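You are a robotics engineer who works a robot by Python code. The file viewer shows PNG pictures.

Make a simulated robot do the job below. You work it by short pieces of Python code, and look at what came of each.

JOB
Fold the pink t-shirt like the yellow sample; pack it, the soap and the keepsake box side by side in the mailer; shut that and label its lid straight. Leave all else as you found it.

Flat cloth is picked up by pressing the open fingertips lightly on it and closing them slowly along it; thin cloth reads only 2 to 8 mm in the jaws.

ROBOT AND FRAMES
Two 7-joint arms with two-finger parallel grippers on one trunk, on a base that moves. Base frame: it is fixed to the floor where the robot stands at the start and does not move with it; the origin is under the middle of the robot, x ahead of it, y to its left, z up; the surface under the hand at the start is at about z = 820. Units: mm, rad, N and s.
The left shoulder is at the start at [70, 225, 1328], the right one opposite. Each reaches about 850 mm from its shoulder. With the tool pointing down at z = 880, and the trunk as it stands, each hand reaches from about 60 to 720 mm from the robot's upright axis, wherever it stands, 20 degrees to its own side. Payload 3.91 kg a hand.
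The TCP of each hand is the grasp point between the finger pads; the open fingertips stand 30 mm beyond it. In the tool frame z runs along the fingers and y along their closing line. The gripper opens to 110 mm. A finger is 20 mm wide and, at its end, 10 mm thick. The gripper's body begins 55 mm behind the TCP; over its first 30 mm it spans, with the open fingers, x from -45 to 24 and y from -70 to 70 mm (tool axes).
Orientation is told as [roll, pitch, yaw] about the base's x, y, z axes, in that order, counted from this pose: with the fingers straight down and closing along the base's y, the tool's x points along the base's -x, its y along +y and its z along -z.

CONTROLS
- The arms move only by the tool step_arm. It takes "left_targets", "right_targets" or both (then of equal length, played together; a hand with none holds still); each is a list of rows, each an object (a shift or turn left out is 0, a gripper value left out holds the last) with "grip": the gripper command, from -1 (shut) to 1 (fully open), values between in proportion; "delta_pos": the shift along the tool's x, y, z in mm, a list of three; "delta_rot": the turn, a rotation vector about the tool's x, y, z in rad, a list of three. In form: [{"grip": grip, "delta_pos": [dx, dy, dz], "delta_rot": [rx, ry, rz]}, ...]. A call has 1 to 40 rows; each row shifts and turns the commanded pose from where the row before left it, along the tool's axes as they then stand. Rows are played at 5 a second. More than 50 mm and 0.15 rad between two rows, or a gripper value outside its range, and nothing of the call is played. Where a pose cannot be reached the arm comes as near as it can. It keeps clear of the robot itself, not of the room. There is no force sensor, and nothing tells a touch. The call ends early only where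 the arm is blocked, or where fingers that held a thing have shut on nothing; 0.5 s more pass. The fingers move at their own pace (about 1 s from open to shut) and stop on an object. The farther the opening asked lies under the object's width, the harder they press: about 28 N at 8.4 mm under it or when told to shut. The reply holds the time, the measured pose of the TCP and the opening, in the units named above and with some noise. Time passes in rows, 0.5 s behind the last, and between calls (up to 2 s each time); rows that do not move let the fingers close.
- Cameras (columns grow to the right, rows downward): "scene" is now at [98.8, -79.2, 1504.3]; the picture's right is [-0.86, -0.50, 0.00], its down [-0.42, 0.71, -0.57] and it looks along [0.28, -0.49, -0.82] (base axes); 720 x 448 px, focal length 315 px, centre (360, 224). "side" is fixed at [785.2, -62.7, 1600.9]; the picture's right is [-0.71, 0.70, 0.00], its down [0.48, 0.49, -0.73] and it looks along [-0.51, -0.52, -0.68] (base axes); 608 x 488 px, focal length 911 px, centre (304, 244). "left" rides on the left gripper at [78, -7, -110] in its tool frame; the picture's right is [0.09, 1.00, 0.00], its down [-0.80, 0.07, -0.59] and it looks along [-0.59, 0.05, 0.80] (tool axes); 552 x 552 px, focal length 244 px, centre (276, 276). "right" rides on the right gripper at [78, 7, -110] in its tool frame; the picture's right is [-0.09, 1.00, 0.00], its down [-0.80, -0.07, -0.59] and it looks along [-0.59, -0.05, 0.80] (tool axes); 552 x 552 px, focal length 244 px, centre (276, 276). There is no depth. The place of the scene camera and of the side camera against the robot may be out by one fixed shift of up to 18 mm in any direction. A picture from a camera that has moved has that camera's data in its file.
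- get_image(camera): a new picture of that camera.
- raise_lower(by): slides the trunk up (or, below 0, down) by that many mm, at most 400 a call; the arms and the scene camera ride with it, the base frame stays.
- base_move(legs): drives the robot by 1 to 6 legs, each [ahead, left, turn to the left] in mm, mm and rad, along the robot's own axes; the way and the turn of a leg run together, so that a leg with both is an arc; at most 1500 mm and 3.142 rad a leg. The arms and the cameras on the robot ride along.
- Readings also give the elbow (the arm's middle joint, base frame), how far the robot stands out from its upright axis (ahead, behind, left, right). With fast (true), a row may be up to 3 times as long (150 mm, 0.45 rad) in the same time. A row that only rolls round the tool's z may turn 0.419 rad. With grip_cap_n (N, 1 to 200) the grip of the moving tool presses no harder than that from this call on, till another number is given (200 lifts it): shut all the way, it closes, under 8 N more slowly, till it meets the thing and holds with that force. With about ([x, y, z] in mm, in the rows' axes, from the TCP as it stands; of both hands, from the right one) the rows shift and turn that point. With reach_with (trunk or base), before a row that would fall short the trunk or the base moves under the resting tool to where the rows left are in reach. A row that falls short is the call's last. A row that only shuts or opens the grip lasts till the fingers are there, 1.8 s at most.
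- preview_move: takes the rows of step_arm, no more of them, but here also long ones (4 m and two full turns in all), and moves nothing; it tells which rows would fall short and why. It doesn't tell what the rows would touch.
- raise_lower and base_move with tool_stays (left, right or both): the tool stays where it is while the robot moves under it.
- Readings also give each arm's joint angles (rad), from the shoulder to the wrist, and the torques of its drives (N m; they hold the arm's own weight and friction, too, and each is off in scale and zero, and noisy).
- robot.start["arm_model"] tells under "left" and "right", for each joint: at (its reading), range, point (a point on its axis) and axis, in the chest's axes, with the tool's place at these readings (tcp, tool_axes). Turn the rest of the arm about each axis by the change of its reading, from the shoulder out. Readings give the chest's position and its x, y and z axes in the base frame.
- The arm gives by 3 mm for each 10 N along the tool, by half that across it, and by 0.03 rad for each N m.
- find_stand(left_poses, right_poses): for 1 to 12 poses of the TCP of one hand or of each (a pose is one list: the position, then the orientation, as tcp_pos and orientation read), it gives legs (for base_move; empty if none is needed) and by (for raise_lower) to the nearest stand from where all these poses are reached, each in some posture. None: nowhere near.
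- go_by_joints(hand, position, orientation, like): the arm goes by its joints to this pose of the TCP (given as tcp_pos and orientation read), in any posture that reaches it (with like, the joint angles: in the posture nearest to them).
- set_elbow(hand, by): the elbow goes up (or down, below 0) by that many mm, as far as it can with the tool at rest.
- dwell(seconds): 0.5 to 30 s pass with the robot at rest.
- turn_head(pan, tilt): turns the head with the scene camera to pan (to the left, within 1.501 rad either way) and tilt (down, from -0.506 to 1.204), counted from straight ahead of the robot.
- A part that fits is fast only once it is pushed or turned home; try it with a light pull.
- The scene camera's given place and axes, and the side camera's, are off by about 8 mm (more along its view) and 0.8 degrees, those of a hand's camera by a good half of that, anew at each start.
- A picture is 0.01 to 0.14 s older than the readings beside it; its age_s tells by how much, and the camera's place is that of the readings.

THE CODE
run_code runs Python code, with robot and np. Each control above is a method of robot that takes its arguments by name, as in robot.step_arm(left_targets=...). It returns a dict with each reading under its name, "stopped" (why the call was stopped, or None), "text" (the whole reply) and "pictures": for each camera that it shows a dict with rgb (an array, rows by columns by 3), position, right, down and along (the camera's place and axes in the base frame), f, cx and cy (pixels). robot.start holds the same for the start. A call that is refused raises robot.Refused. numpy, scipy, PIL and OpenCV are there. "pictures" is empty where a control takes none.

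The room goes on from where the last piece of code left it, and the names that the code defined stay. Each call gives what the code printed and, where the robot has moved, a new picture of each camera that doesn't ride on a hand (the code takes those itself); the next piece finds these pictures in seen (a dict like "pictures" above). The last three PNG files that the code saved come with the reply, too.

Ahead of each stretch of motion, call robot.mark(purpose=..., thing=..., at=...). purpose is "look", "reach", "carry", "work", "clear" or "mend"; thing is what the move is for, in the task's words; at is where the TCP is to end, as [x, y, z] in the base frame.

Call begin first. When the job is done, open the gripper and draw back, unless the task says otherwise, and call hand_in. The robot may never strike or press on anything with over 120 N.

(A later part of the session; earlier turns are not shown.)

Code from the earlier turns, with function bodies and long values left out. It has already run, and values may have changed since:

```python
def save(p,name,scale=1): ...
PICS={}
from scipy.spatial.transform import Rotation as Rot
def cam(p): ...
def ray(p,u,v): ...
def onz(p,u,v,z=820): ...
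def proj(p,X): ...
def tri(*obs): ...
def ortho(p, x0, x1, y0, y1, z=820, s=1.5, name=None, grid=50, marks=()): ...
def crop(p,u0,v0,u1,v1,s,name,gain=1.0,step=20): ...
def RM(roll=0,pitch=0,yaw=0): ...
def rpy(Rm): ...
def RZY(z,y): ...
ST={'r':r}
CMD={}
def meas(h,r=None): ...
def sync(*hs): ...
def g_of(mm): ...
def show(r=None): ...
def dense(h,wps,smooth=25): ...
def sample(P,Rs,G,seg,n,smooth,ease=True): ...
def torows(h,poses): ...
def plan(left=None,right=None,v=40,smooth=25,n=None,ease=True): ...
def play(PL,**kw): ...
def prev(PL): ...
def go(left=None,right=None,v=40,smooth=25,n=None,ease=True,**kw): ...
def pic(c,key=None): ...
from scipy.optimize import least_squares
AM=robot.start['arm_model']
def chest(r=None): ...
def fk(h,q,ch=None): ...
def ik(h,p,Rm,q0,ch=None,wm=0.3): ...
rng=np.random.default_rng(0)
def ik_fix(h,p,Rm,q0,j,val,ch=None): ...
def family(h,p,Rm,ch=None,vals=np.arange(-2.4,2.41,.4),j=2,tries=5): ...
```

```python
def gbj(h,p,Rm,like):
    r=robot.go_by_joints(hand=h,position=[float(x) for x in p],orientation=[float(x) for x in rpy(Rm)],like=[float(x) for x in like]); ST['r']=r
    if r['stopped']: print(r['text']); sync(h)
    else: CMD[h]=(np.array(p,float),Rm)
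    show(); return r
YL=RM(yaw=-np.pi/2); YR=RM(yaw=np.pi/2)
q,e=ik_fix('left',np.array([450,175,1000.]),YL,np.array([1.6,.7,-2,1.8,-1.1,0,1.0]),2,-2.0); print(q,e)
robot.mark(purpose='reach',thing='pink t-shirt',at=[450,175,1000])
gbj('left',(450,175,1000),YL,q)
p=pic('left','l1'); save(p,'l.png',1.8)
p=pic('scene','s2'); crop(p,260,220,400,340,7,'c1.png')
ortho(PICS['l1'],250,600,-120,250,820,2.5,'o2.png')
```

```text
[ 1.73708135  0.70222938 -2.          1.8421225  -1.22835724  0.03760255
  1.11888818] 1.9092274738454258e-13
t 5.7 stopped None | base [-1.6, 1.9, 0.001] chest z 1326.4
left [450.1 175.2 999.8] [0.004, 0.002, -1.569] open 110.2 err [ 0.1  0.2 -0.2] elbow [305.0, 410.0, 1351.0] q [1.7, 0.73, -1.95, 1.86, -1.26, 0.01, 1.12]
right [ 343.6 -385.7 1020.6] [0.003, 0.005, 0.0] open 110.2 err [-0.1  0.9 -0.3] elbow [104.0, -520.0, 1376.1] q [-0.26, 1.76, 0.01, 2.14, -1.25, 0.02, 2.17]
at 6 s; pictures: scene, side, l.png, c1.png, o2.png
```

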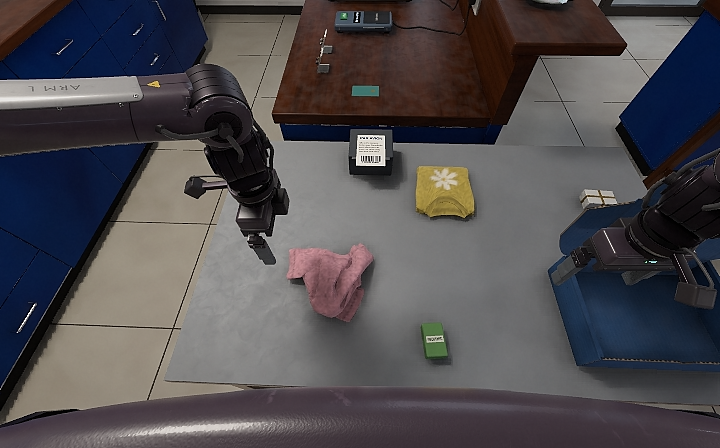

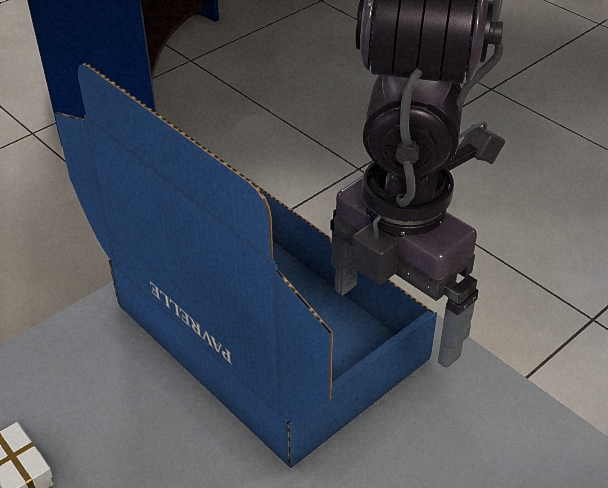

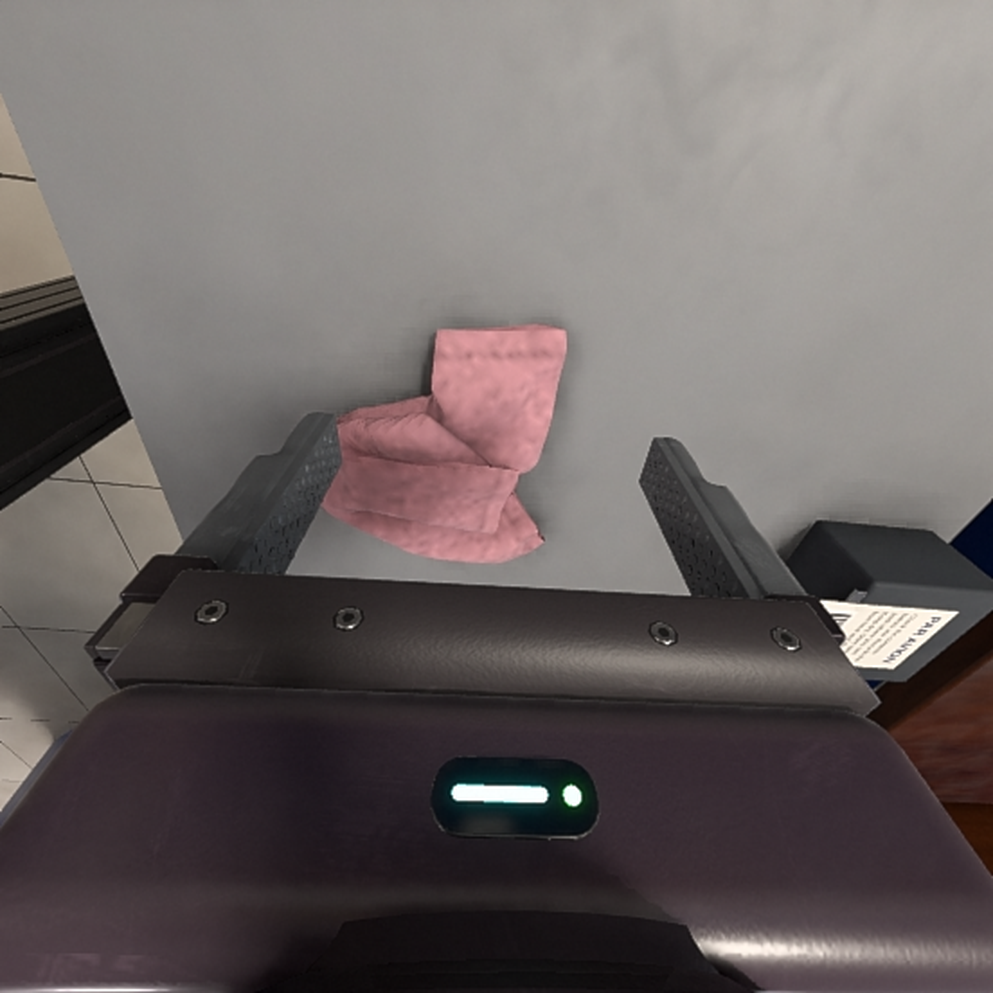

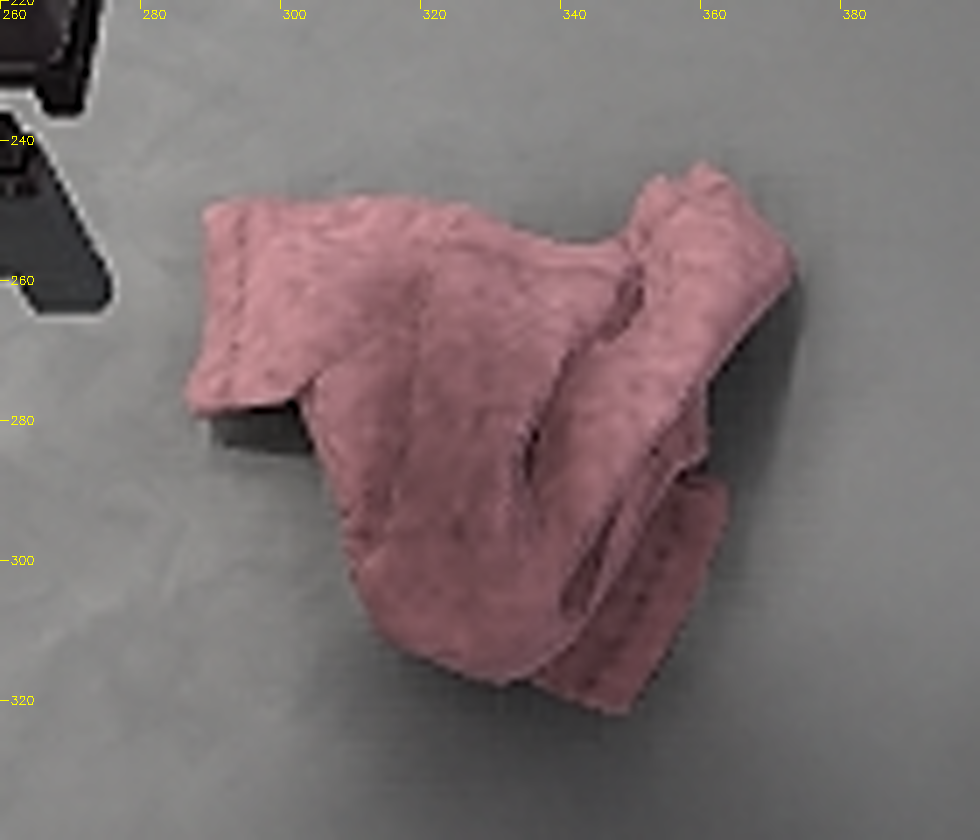

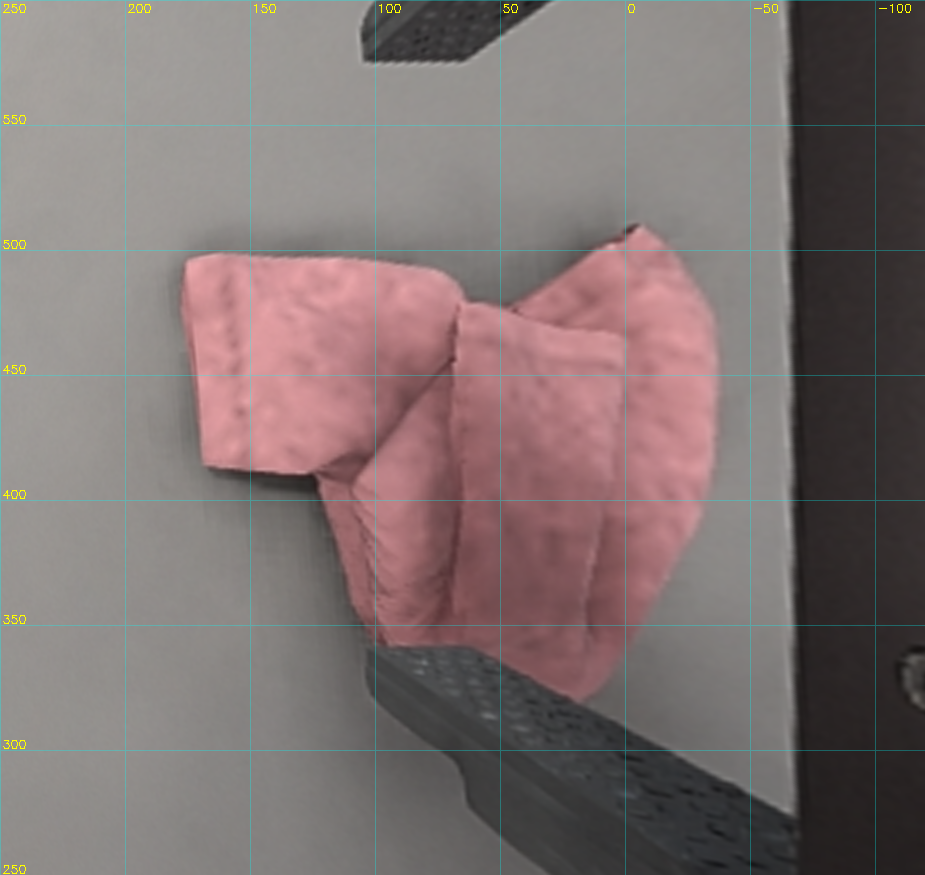

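```python
l0,l1,s2=PICS['l0'],PICS['l1'],PICS['s2']
print('A',tri((l0,447,251),(l1,314,183)),tri((l0,447,251),(l1,314,183),(s2,289.3,250.5)))
print('B',tri((l0,483,188),(l1,243,184)),tri((l0,483,188),(l1,243,184),(s2,287,278)))
print('tip',tri((l0,301,254),(s2,360.5,243.5)),tri((l0,301,254),(l1,302,300)))
print('tip2',tri((l0,316,250),(s2,353.5,245)))
print('knee',tri((l0,275.5,220),(s2,373.5,257)))
print('hem1',tri((l0,366.5,33),(s2,349,322)))
print('hem2',tri((l0,308,142),(s2,364,289.5)))
print('collar',tri((l0,326,222),(l1,274,295)),tri((l0,393,239),(l1,287.5,261)))
# label dispenser, soap, sample for table height
crop(l1,170,160,330,330,6,'c1.png')
crop(s2,340,120,410,185,12,'c2.png',step=10)
crop(l1,420,270,552,400,7,'c3.png',gain=1.4)
```

```text
A (array([492.97730401, 178.84709377, 829.7602265 ]), [0.3581254129722792, 0.35812541297223527]) (array([493.2022401 , 174.89272249, 828.72772825]), [3.8890268875801515, 3.47191308420089, 6.597735351327465])
B (array([417.08414236, 172.43829758, 837.13583859]), [1.6234264554596476, 1.623426455459592]) (array([417.69405141, 168.70532551, 837.29676116]), [2.436880790991361, 4.6353054443315544, 5.976319461133674])
tip (array([471.65056729,  -2.25103278, 898.96434028]), [1.3174442694285544, 1.3174442694286643]) (array([506.40769259,   9.16478101, 835.48898087]), [1.304063900173001, 1.3040639001730145])
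tip2 (array([474.83554908,  13.10936972, 885.50549736]), [1.7430863210203926, 1.743086321020316])
knee (array([429.88110969, -27.97063252, 922.89628067]), [1.560335349807365, 1.5603353498074433])
hem1 (array([322.68262214,  24.75579822, 836.76081187]), [3.3382680516874466, 3.338268051687421])
hem2 (array([391.72945693,  -6.42065095, 843.13324322]), [4.12699046345846, 4.126990463458394])
collar (array([461.6909191 ,  26.32525118, 847.14365147]), [0.10955353945575878, 0.1095535394556746]) (array([470.84156368,  93.20366293, 858.85643224]), [1.8356860238790615, 1.8356860238790582])
at 6 s; pictures: c1.png, c2.png, c3.png
```

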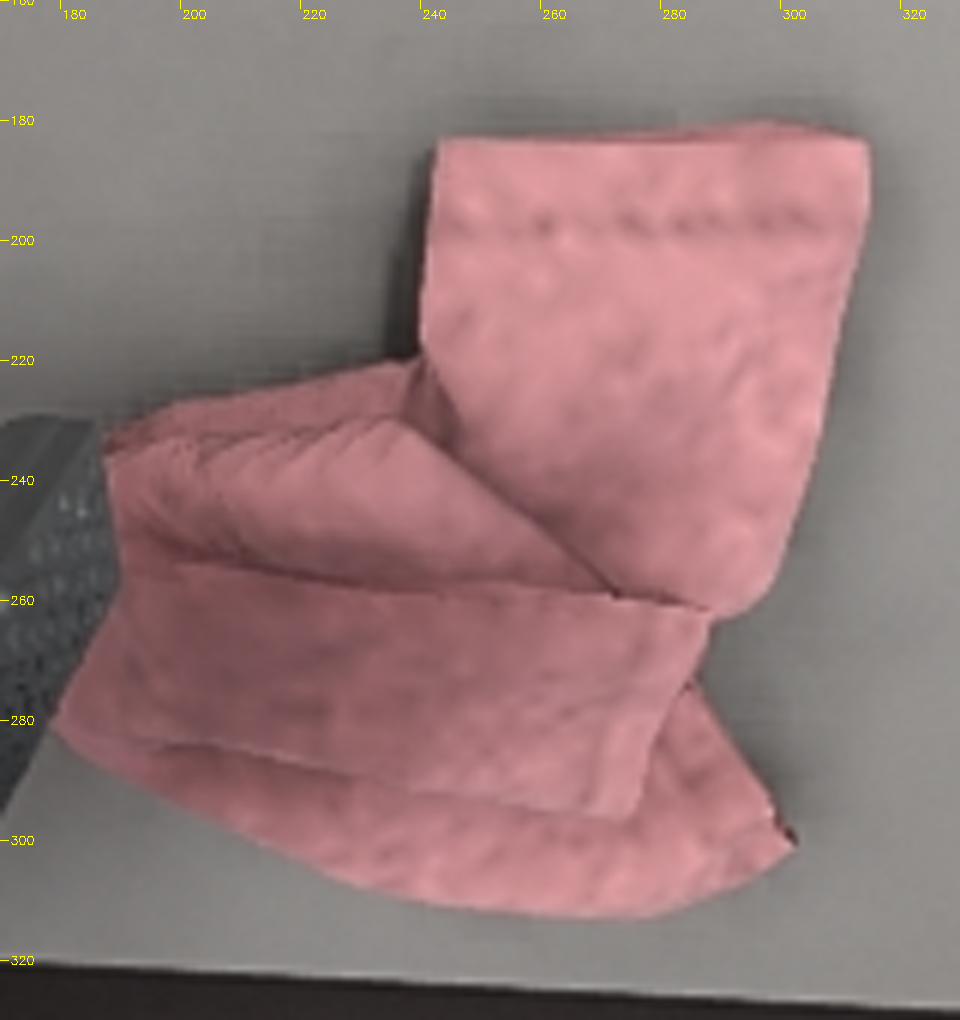

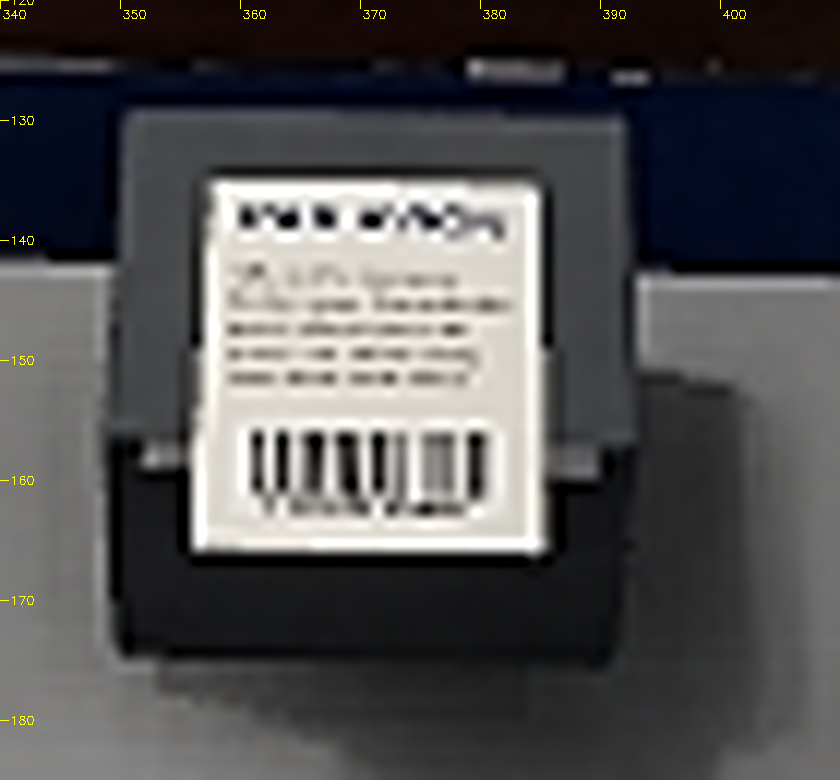

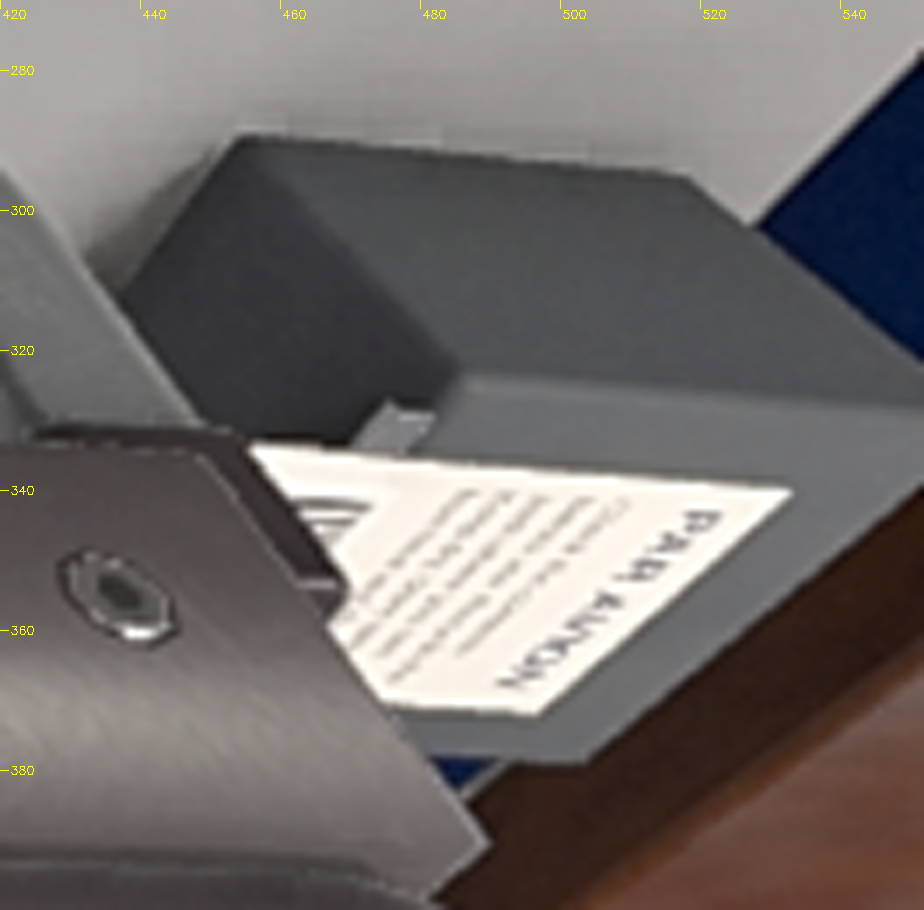

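```python
PL=plan(right=[((380,-250,1030),RM(yaw=0.6),None),((470,-25,985),YR,80)])
prev(PL)
family('right',(470,-25,985),YR);
```

```text
16 rows: right hand would fall short: row 11, 12, 13, 14, 15, 16 (row 11: joint 1, 2 at its end (1 is at the shoulder); short by 23.0 mm and 0.087 rad; another posture of the arm reaches the last pose; with reach_with the robot looks for a place from which the rows are in reach)
right [ 1.99  0.03 -2.4   1.64 -0.73  0.37  1.59] [ 351. -218. 1435.]
right [ 1.7   0.22 -2.    1.56 -1.17  0.13  1.34] [ 366. -270. 1357.]
right [ 0.26 -0.16 -0.4   1.69 -0.11 -1.99 -1.05] [ 165. -167. 1047.]
at 6 s; pictures: scene, side
```

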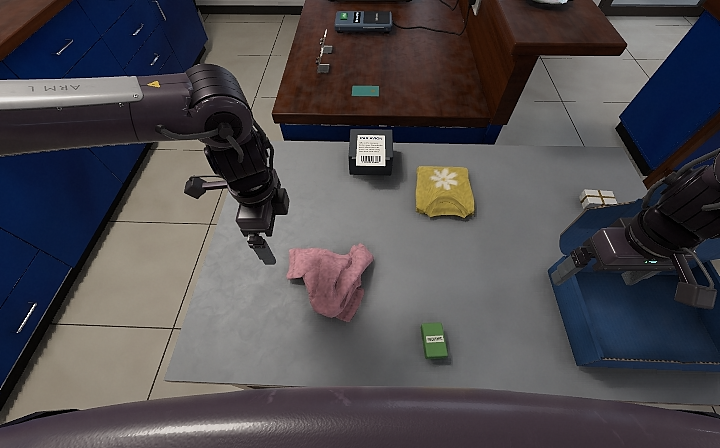

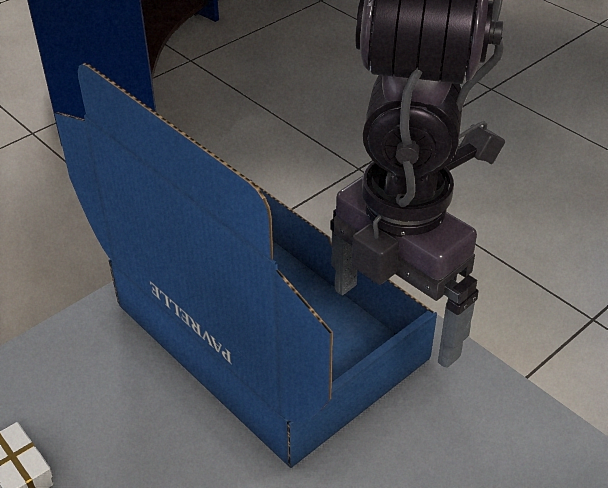

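```python
q0=np.array(ST['r']['right_joint angles']);q1=np.array([1.75,0.2,-2.1,1.58,-1.07,0.18,1.39])
for t in np.linspace(0,1,9):
    p,Rm,pts=fk('right',q0+t*(q1-q0)); print(p.round(),rpy(Rm).round(2),pts[3].round(),pts[4].round())
crop(l1,0,0,200,552,2,'c1.png',gain=1.5)
for z in(0,150,300): print(z,onz(l1,30,412,z),onz(l1,0,460,z))
side=PICS['side0']
for nm,uv in dict(bl=(290,467),br=(118,305),fl=(429,358)).items(): print(nm,onz(side,*uv,820))
crop(s2,130,300,420,448,4,'c2.png',gain=1.5)
```

```text
[ 341. -384. 1023.] [-0.  0.  0.] [ 105. -518. 1377.] [ 340. -383. 1288.]
[ 345. -354.  992.] [ 0.2  -0.01 -0.02] [  90. -523. 1320.] [ 340. -404. 1252.]
[ 361. -292.  966.] [ 0.4  -0.03  0.05] [ 104. -516. 1264.] [ 355. -390. 1212.]
[ 380. -209.  955.] [ 0.55 -0.09  0.2 ] [ 144. -495. 1221.] [ 384. -345. 1182.]
[ 393. -124.  957.] [ 0.63 -0.18  0.41] [ 201. -463. 1200.] [ 416. -277. 1172.]
[395. -53. 964.] [ 0.59 -0.26  0.69] [ 263. -422. 1208.] [ 439. -199. 1180.]
[398. -10. 966.] [ 0.45 -0.29  1.  ] [ 317. -374. 1244.] [ 449. -125. 1198.]
[417.  -2. 964.] [ 0.23 -0.21  1.32] [ 354. -321. 1301.] [ 452.  -66. 1218.]
[467. -29. 976.] [ 0.01 -0.01  1.56] [ 365. -266. 1370.] [ 456.  -28. 1240.]
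0 [-1667.995756   -2364.19390436     0.        ] [-2680.50971095 -3722.59505983     0.        ]
150 [-1382.50547979 -2010.37700573   150.        ] [-2258.10688337 -3185.09460101   150.        ]
300 [-1097.01520358 -1656.5601071    300.        ] [-1835.70405578 -2647.59414218   300.        ]
bl [ 437.55327373 -433.06887297  820.        ]
br [ 427.6167912 -732.2313682  820.       ]
fl [ 231.27159834 -425.13461291  820.        ]
at 6 s; pictures: c1.png, c2.png
```

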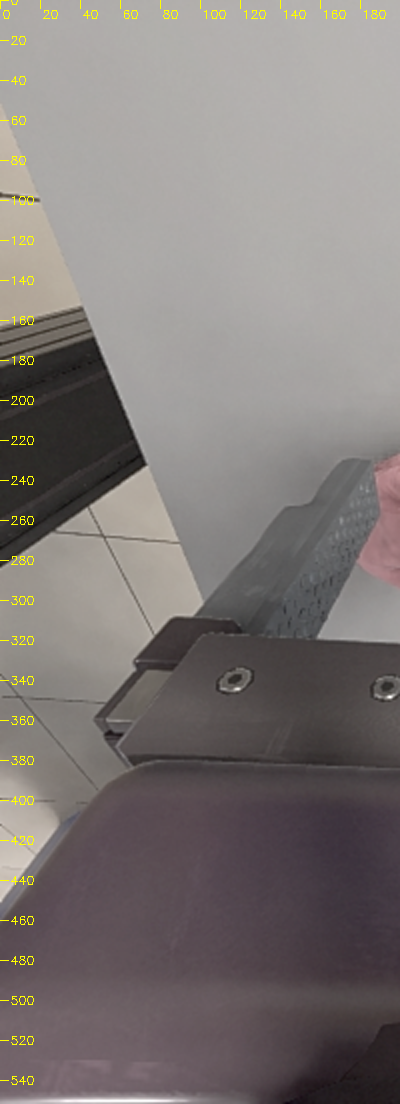

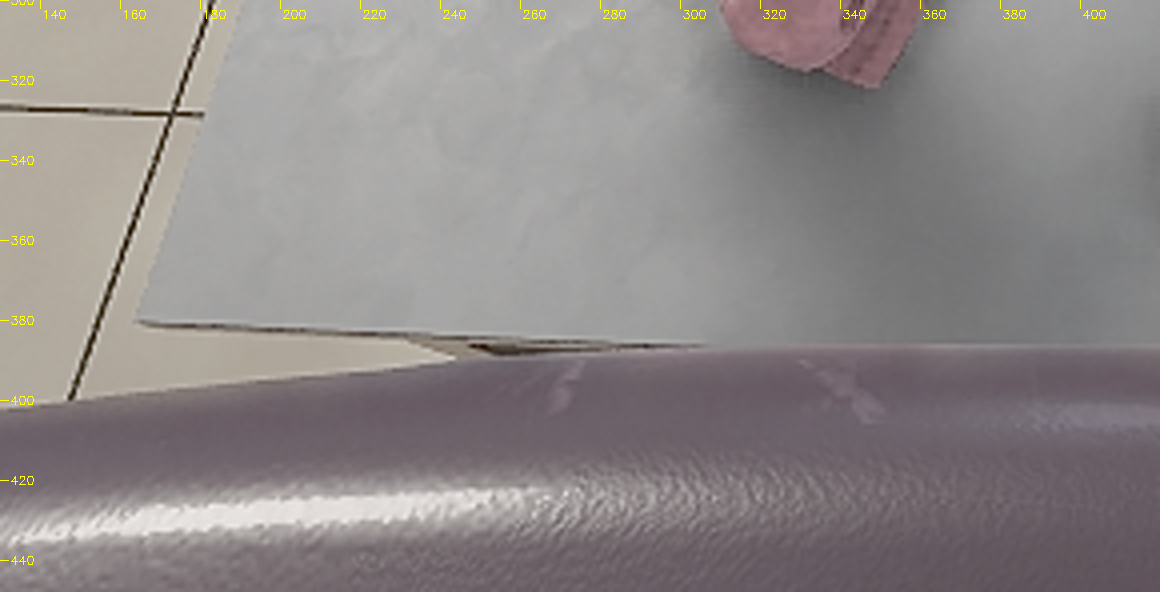

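```python
def onplane(p,u,v,n,d):
    o,w=ray(p,u,v);n=np.array(n,float);return o+w*(d-o@n)/(w@n)
for nm,uv in dict(hinge=(289,422),lidtop=(275,262),tuck=(258,190),flap1=(331,331),flap2=(330,399),tuckfar=(84,64),lidfar=(85,120),flapfar=(55,113)).items(): print(nm,onplane(side,*uv,(1,0,0),437).round())
crop(s2,530,150,720,380,4.5,'c1.png',gain=1.6,step=10)
crop(PICS['s0'],270,40,440,250,5,'c2.png',gain=1.6,step=10)
```

```text
hinge [ 437. -434.  894.]
lidtop [ 437. -447. 1095.]
tuck [ 437. -463. 1159.]
flap1 [ 437. -384. 1063.]
flap2 [ 437. -383.  977.]
tuckfar [ 437. -687. 1170.]
lidfar [ 437. -705. 1101.]
flapfar [ 437. -762. 1081.]
at 6 s; pictures: c1.png, c2.png
```

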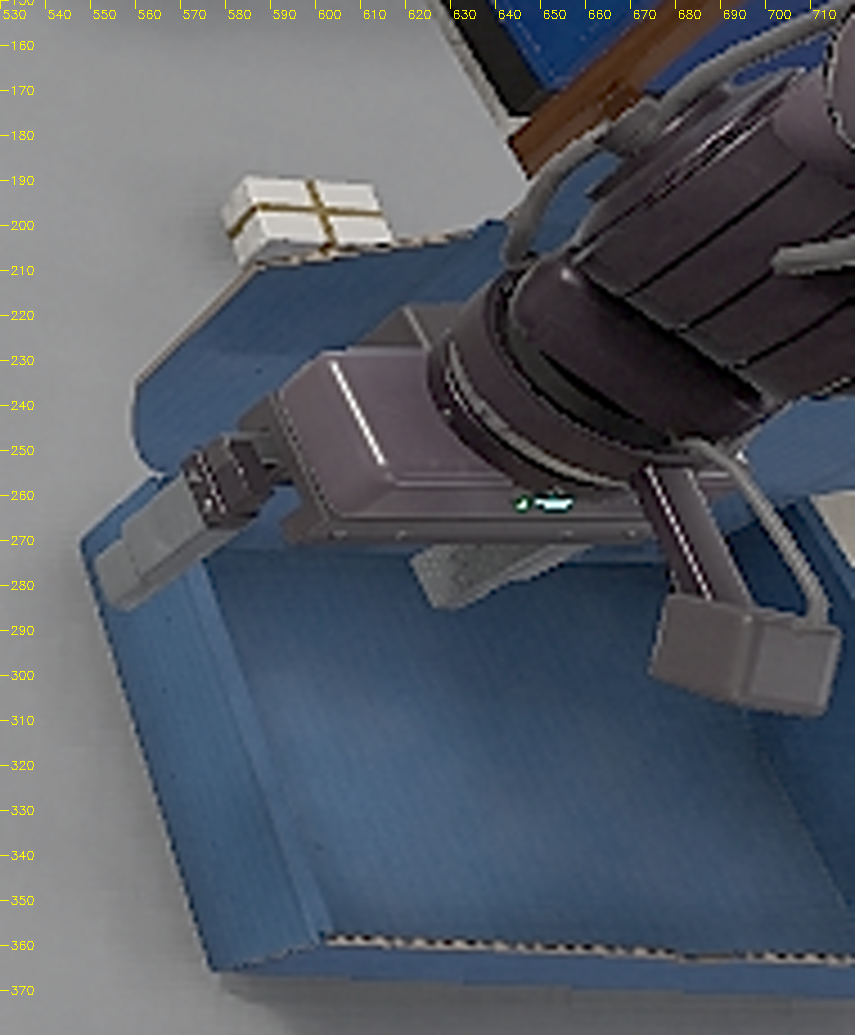

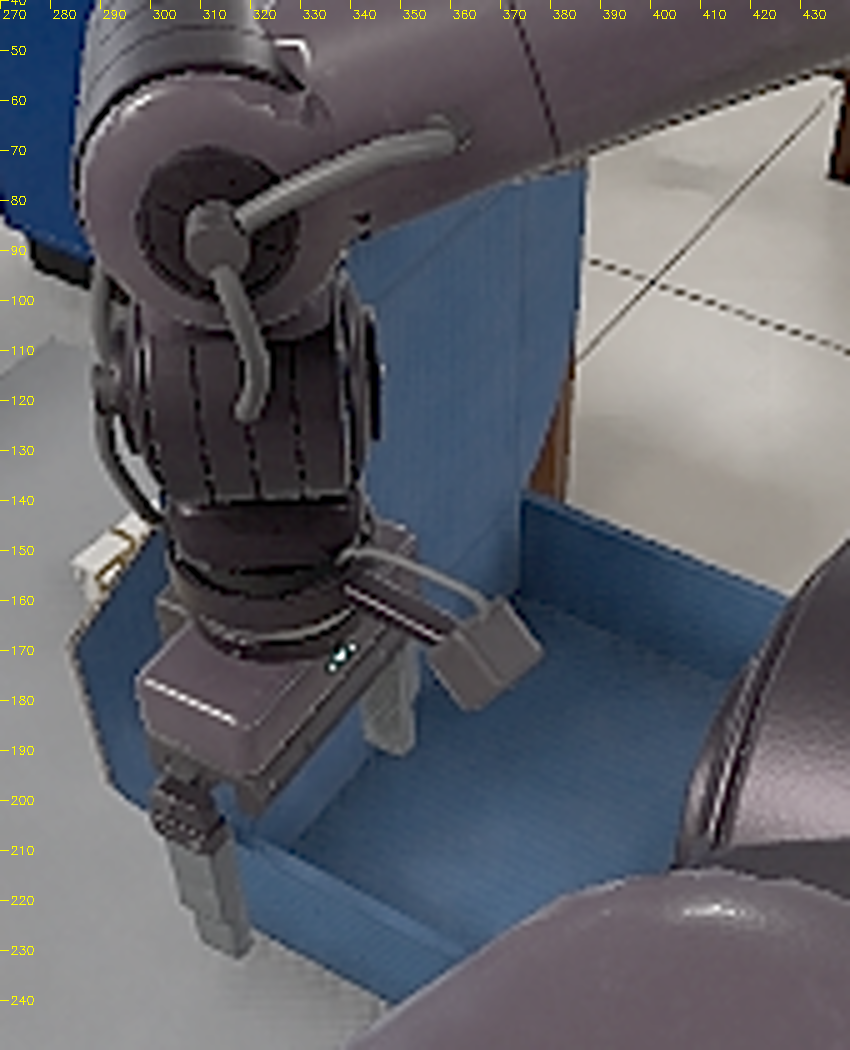

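```python
q,e=ik_fix('right',np.array([485,-20,985.]),YR,q1,2,-2.1); print(q,e)
robot.mark(purpose='reach',thing='pink t-shirt',at=[485,-20,985])
gbj('right',(485,-20,985),YR,q)
p=pic('right','r1'); save(p,'r.png',1.8)
crop(p,200,150,420,330,5,'c1.png')
ortho(PICS['r1'],250,600,-120,250,830,2.5,'o2.png')
p=pic('scene','s3')
```

```text
[ 1.76322967  0.15157425 -2.1         1.49957059 -1.08280985  0.22369603
  1.3526595 ] 9.63134451941267e-14
t 10.7 stopped None | base [-1.6, 1.9, 0.001] chest z 1325.9
left [449.9 176.8 999.5] [0.004, 0.0, -1.569] open 110.2 err [-0.1  1.8 -0.5] elbow [305.0, 411.0, 1350.0] q [1.7, 0.73, -1.94, 1.87, -1.27, 0.01, 1.12]
right [484.4 -20.2 984.7] [0.0, 0.002, 1.567] open 110.2 err [-0.6 -0.2 -0.3] elbow [366.0, -259.0, 1367.0] q [1.74, 0.18, -2.05, 1.52, -1.13, 0.18, 1.35]
at 11 s; pictures: scene, side, r.png, c1.png, o2.png
```

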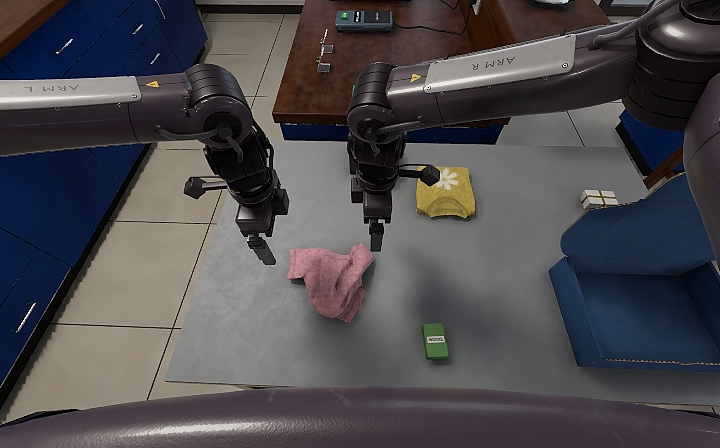

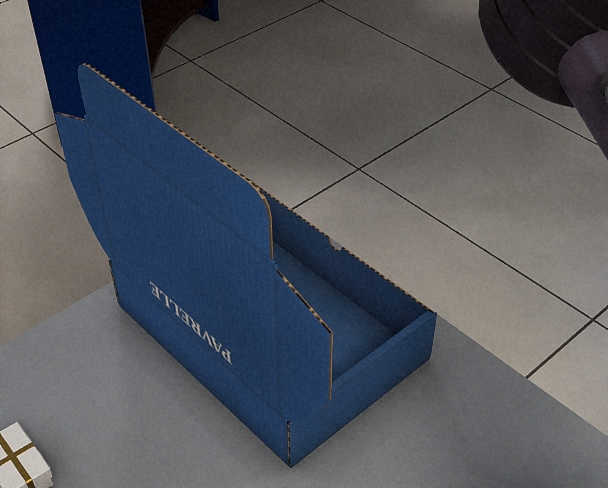

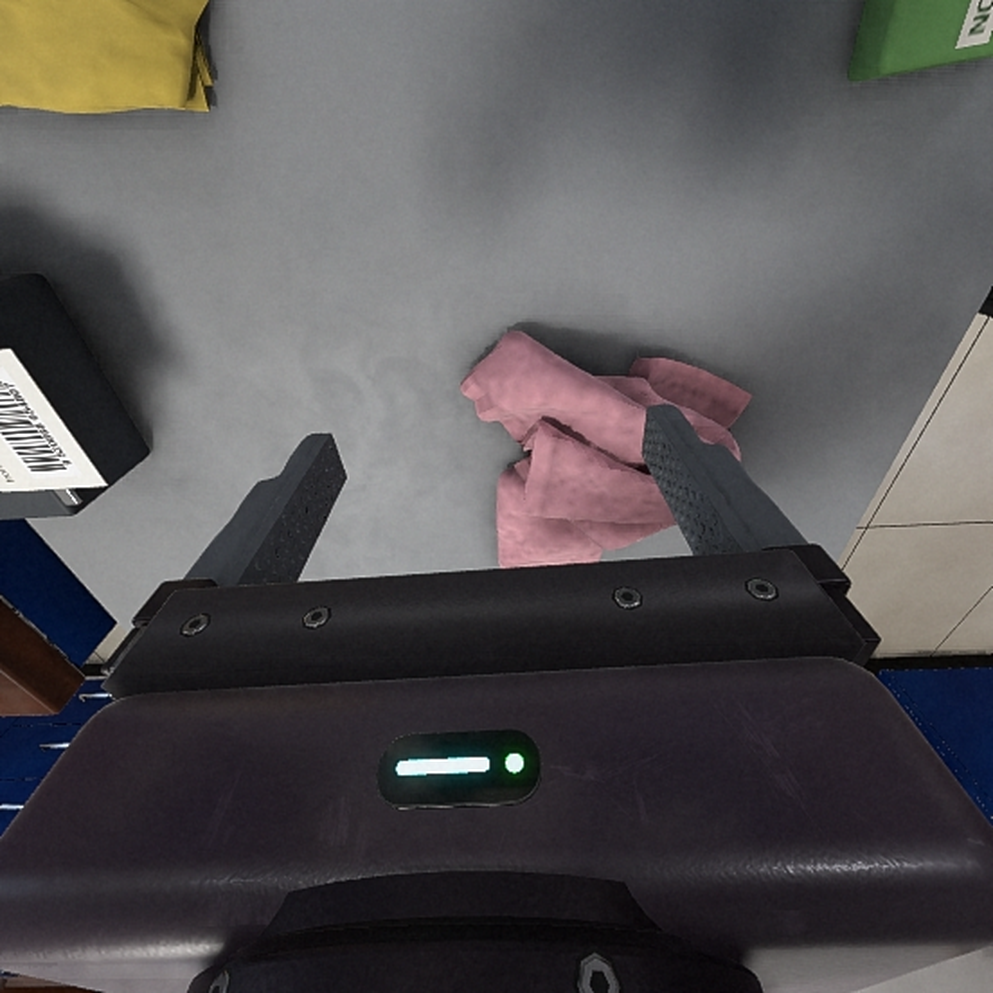

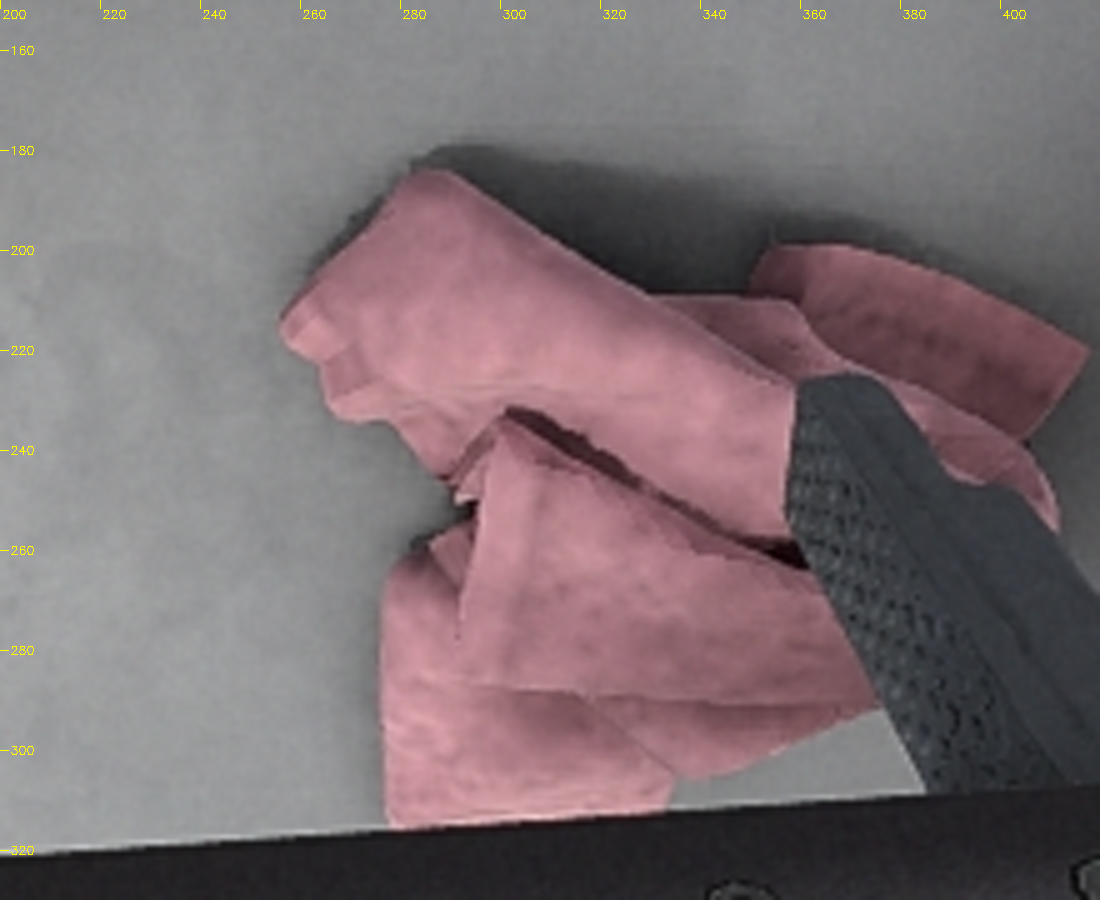

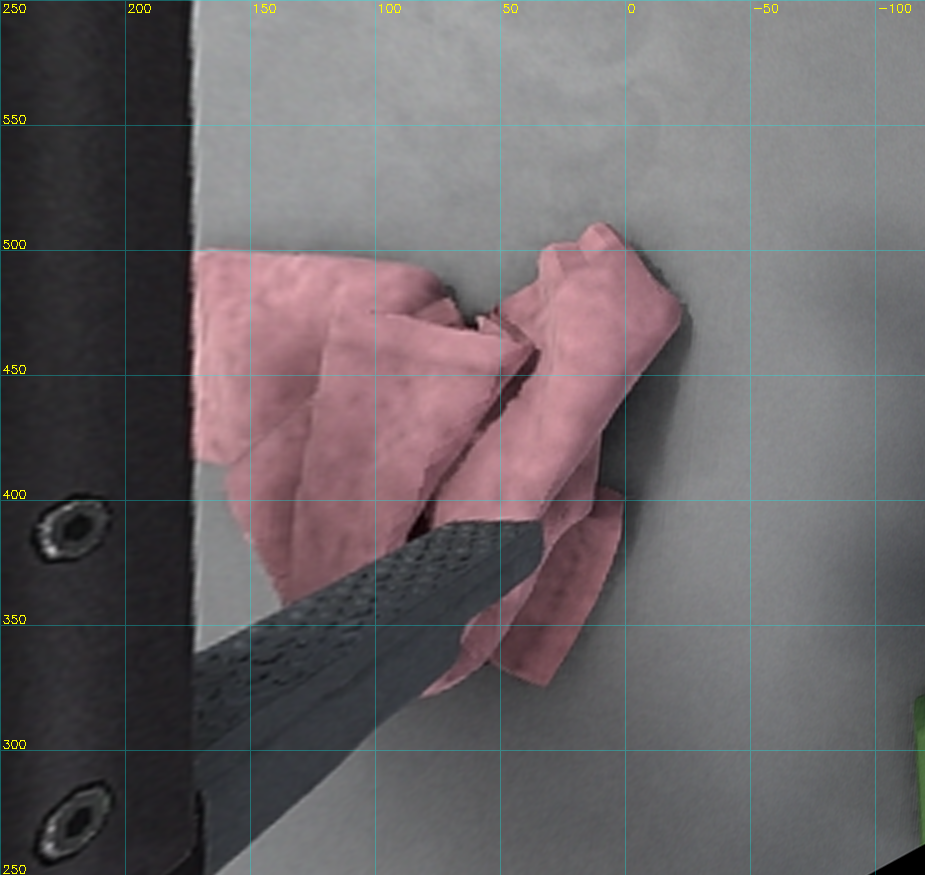

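```python
r1=PICS['r1'];s3=PICS['s3']
print('disp',tri((l1,454,289.5),(r1,84,252.5)),tri((l1,454,289.5),(r1,84,252.5),(s2,349.8,175)))
print('tip',tri((l0,301,254),(r1,256,216),(l1,302,300)))
print('tip2',tri((l0,316,250),(r1,266,233)))
print('knee',tri((l0,275.5,220),(r1,287,184)))
print('neckR',tri((l1,285,274),(r1,289,246)))
print('collar',tri((l0,326,222),(l1,274,295),(r1,301,232)))
print('hem1',tri((l0,366.5,33),(r1,417.5,220)))
print('armpit',tri((l0,458,189),(r1,337,305),(l1,235,230)))
crop(r1,0,140,110,300,6,'c1.png',gain=1.8,step=10)
crop(r1,0,0,140,80,8,'c2.png',gain=1.2,step=10)
```

```text
disp (array([736.60319869,  40.32453088, 824.36143308]), [1.5664524721632969, 1.566452472163162]) (array([737.64998728,  35.32388163, 822.73548186]), [3.6927732232584822, 5.740085060144617, 8.233766882986464])
tip (array([508.16976959,   8.54767282, 834.02290077]), [0.7231072149091081, 2.228305047223358, 2.606668844254654])
tip2 (array([500.3290182 ,  25.82805532, 839.06525035]), [1.8038633965169957, 1.8038633965169095])
knee (array([472.86501518, -22.69061341, 828.03446589]), [0.9755329269384206, 0.9755329269384884])
neckR (array([475.34634784,  52.08697551, 830.19162936]), [0.3764932893734933, 0.37649328937345283])
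collar (array([461.63170381,  26.22154263, 847.04582374]), [0.2145735422161213, 0.06889446175987776, 0.19732198195479633])
hem1 (array([322.96313828,  32.19361069, 825.62207327]), [1.719581469397746, 1.7195814693977842])
armpit (array([414.67858618, 129.65747122, 860.85374898]), [1.3827548866769468, 4.079647400826947, 5.089712158809631])
at 11 s; pictures: c1.png, c2.png
```

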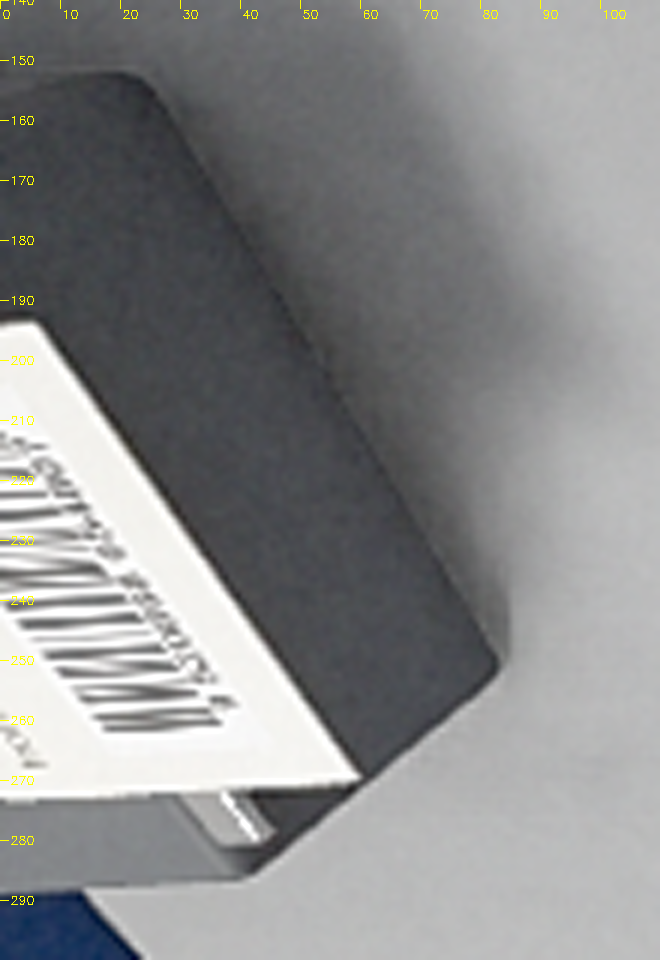

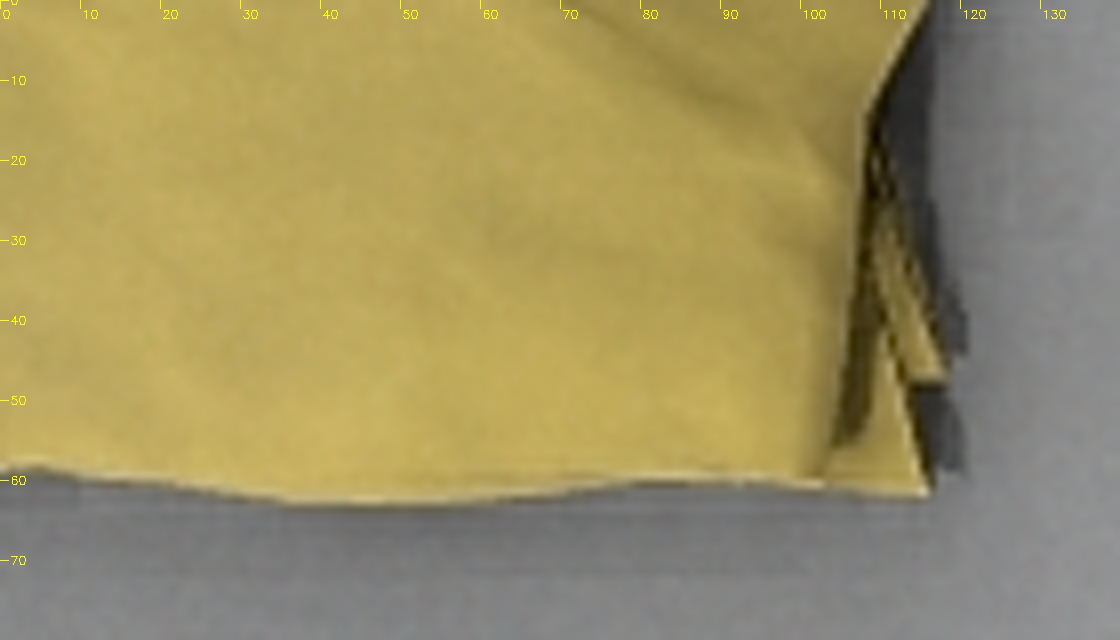

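```python
robot.mark(purpose='reach',thing='pink t-shirt',at=[481,140,851])
go(left=[((481,140,900),YL,46),((481,140,854),YL,46)],v=30)
for z in (851.5,849.5):
    if meas('left')[0][2]-CMD['left'][0][2]>1.0: break
    go(left=[((481,140,z),YL,46)],n=1)
print(ST['r']['left_joint torques'])
p=pic('left','l2'); save(p,'l.png',1.6)
```

```text
t 12.7 stopped None | base [-1.6, 1.9, 0.001] chest z 1329.0
left [481.1 140.7 856.1] [-0.003, -0.002, -1.571] open 45.9 err [0.1 0.7 2.1] elbow [342.0, 342.0, 1274.0] q [1.4, 0.46, -2.03, 1.43, -1.02, -0.08, 0.98]
right [483.8 -20.5 985.3] [-0.002, 0.0, 1.567] open 110.2 err [-1.2 -0.5  0.3] elbow [366.0, -259.0, 1368.0] q [1.73, 0.17, -2.05, 1.51, -1.12, 0.18, 1.35]
[13.36, -0.73, 5.26, 0.57, 0.58, -0.12, -0.04]
at 13 s; pictures: scene, side, l.png
```

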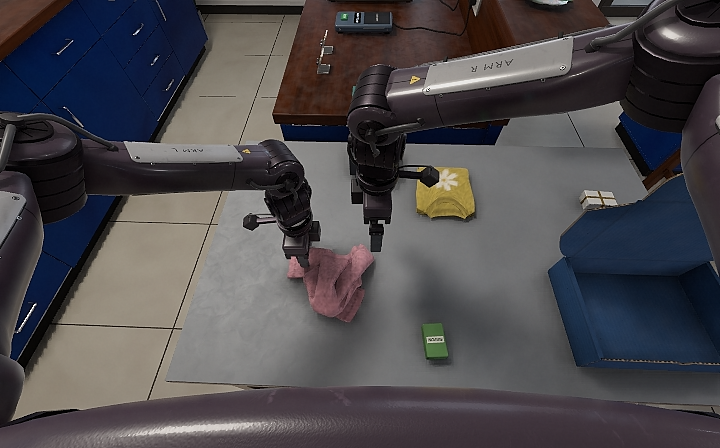

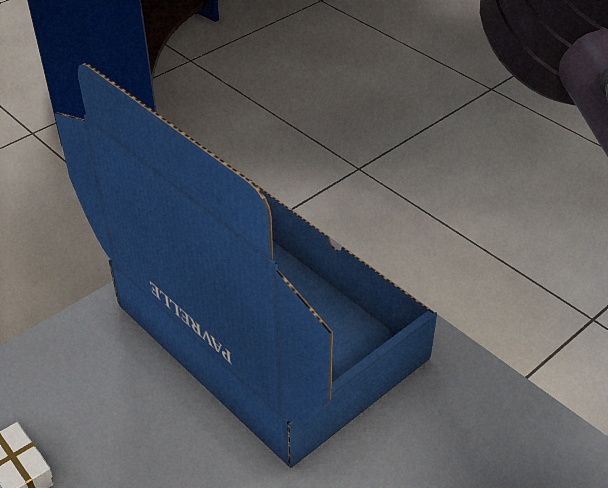

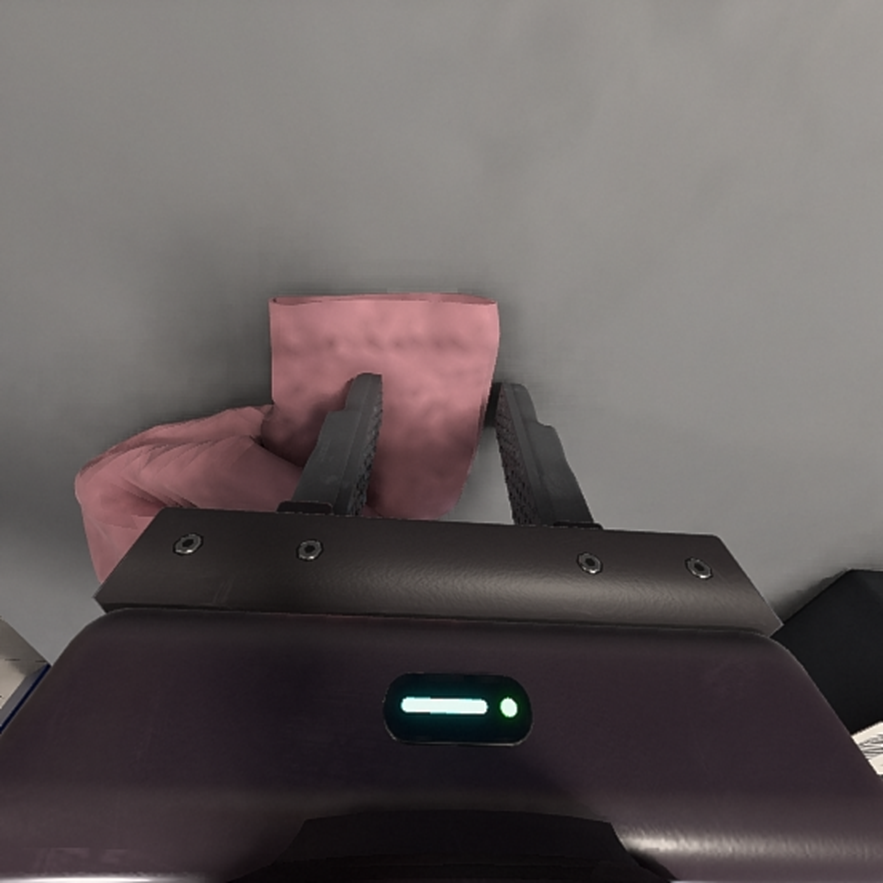

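```python
def tcp_from_cam(h,p):
    off=np.array([78,-7 if h=='left' else 7,-110.]); return np.array(p['position'])-CMD[h][1]@off
print(tcp_from_cam('left',PICS['l2']), tcp_from_cam('left',PICS['l1']), tcp_from_cam('right',PICS['r1']))
for i in range(3):
    p=pic('left'); print(tcp_from_cam('left',p))
print(tri((PICS['l2'],311,189),(l1,314,183),(l0,447,251)), tri((PICS['l2'],169,186),(l1,243,184),(l0,483,188)))
crop(p,200,200,370,340,6,'c1.png',gain=1.3)
```

```text
[482.6 140.4 855.2] [450.3 174.4 999.3] [484.9 -19.8 984.8]
[482.6 140.4 855.2]
[482.6 140.4 855.2]
[482.6 140.4 855.2]
(array([494.64215899, 179.04350204, 829.32757191]), [2.8827142138130926, 1.308906372301641, 1.7470365394455394]) (array([418.64691317, 173.65398763, 833.81401459]), [3.2752485512881444, 3.794778805311609, 1.0678305835122661])
at 13 s; pictures: c1.png
```

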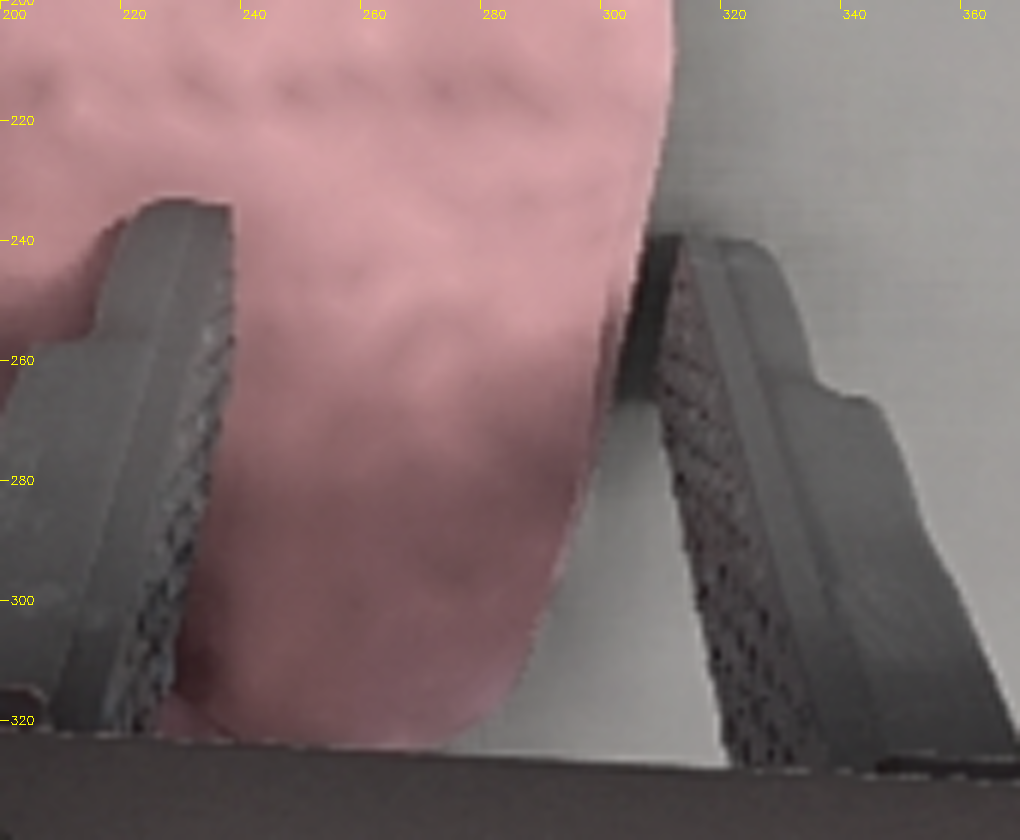

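```python
go(left=[((481,140,852),YL,46)],n=1)
print(ST['r']['left_joint torques'])
```

```text
t 13.3 stopped None | base [-1.6, 1.9, 0.001] chest z 1328.8
left [481.5 140.9 855.5] [-0.007, -0.002, -1.571] open 45.9 err [0.5 0.9 3.5] elbow [342.0, 341.0, 1273.0] q [1.4, 0.46, -2.03, 1.42, -1.02, -0.07, 0.98]
right [483.9 -20.6 984.9] [0.0, 0.0, 1.567] open 110.2 err [-1.1 -0.6 -0.1] elbow [366.0, -259.0, 1368.0] q [1.73, 0.17, -2.05, 1.51, -1.12, 0.18, 1.34]
[12.41, -0.54, 4.65, 0.23, 0.77, -0.39, -0.04]
at 13 s; pictures: scene, side
```

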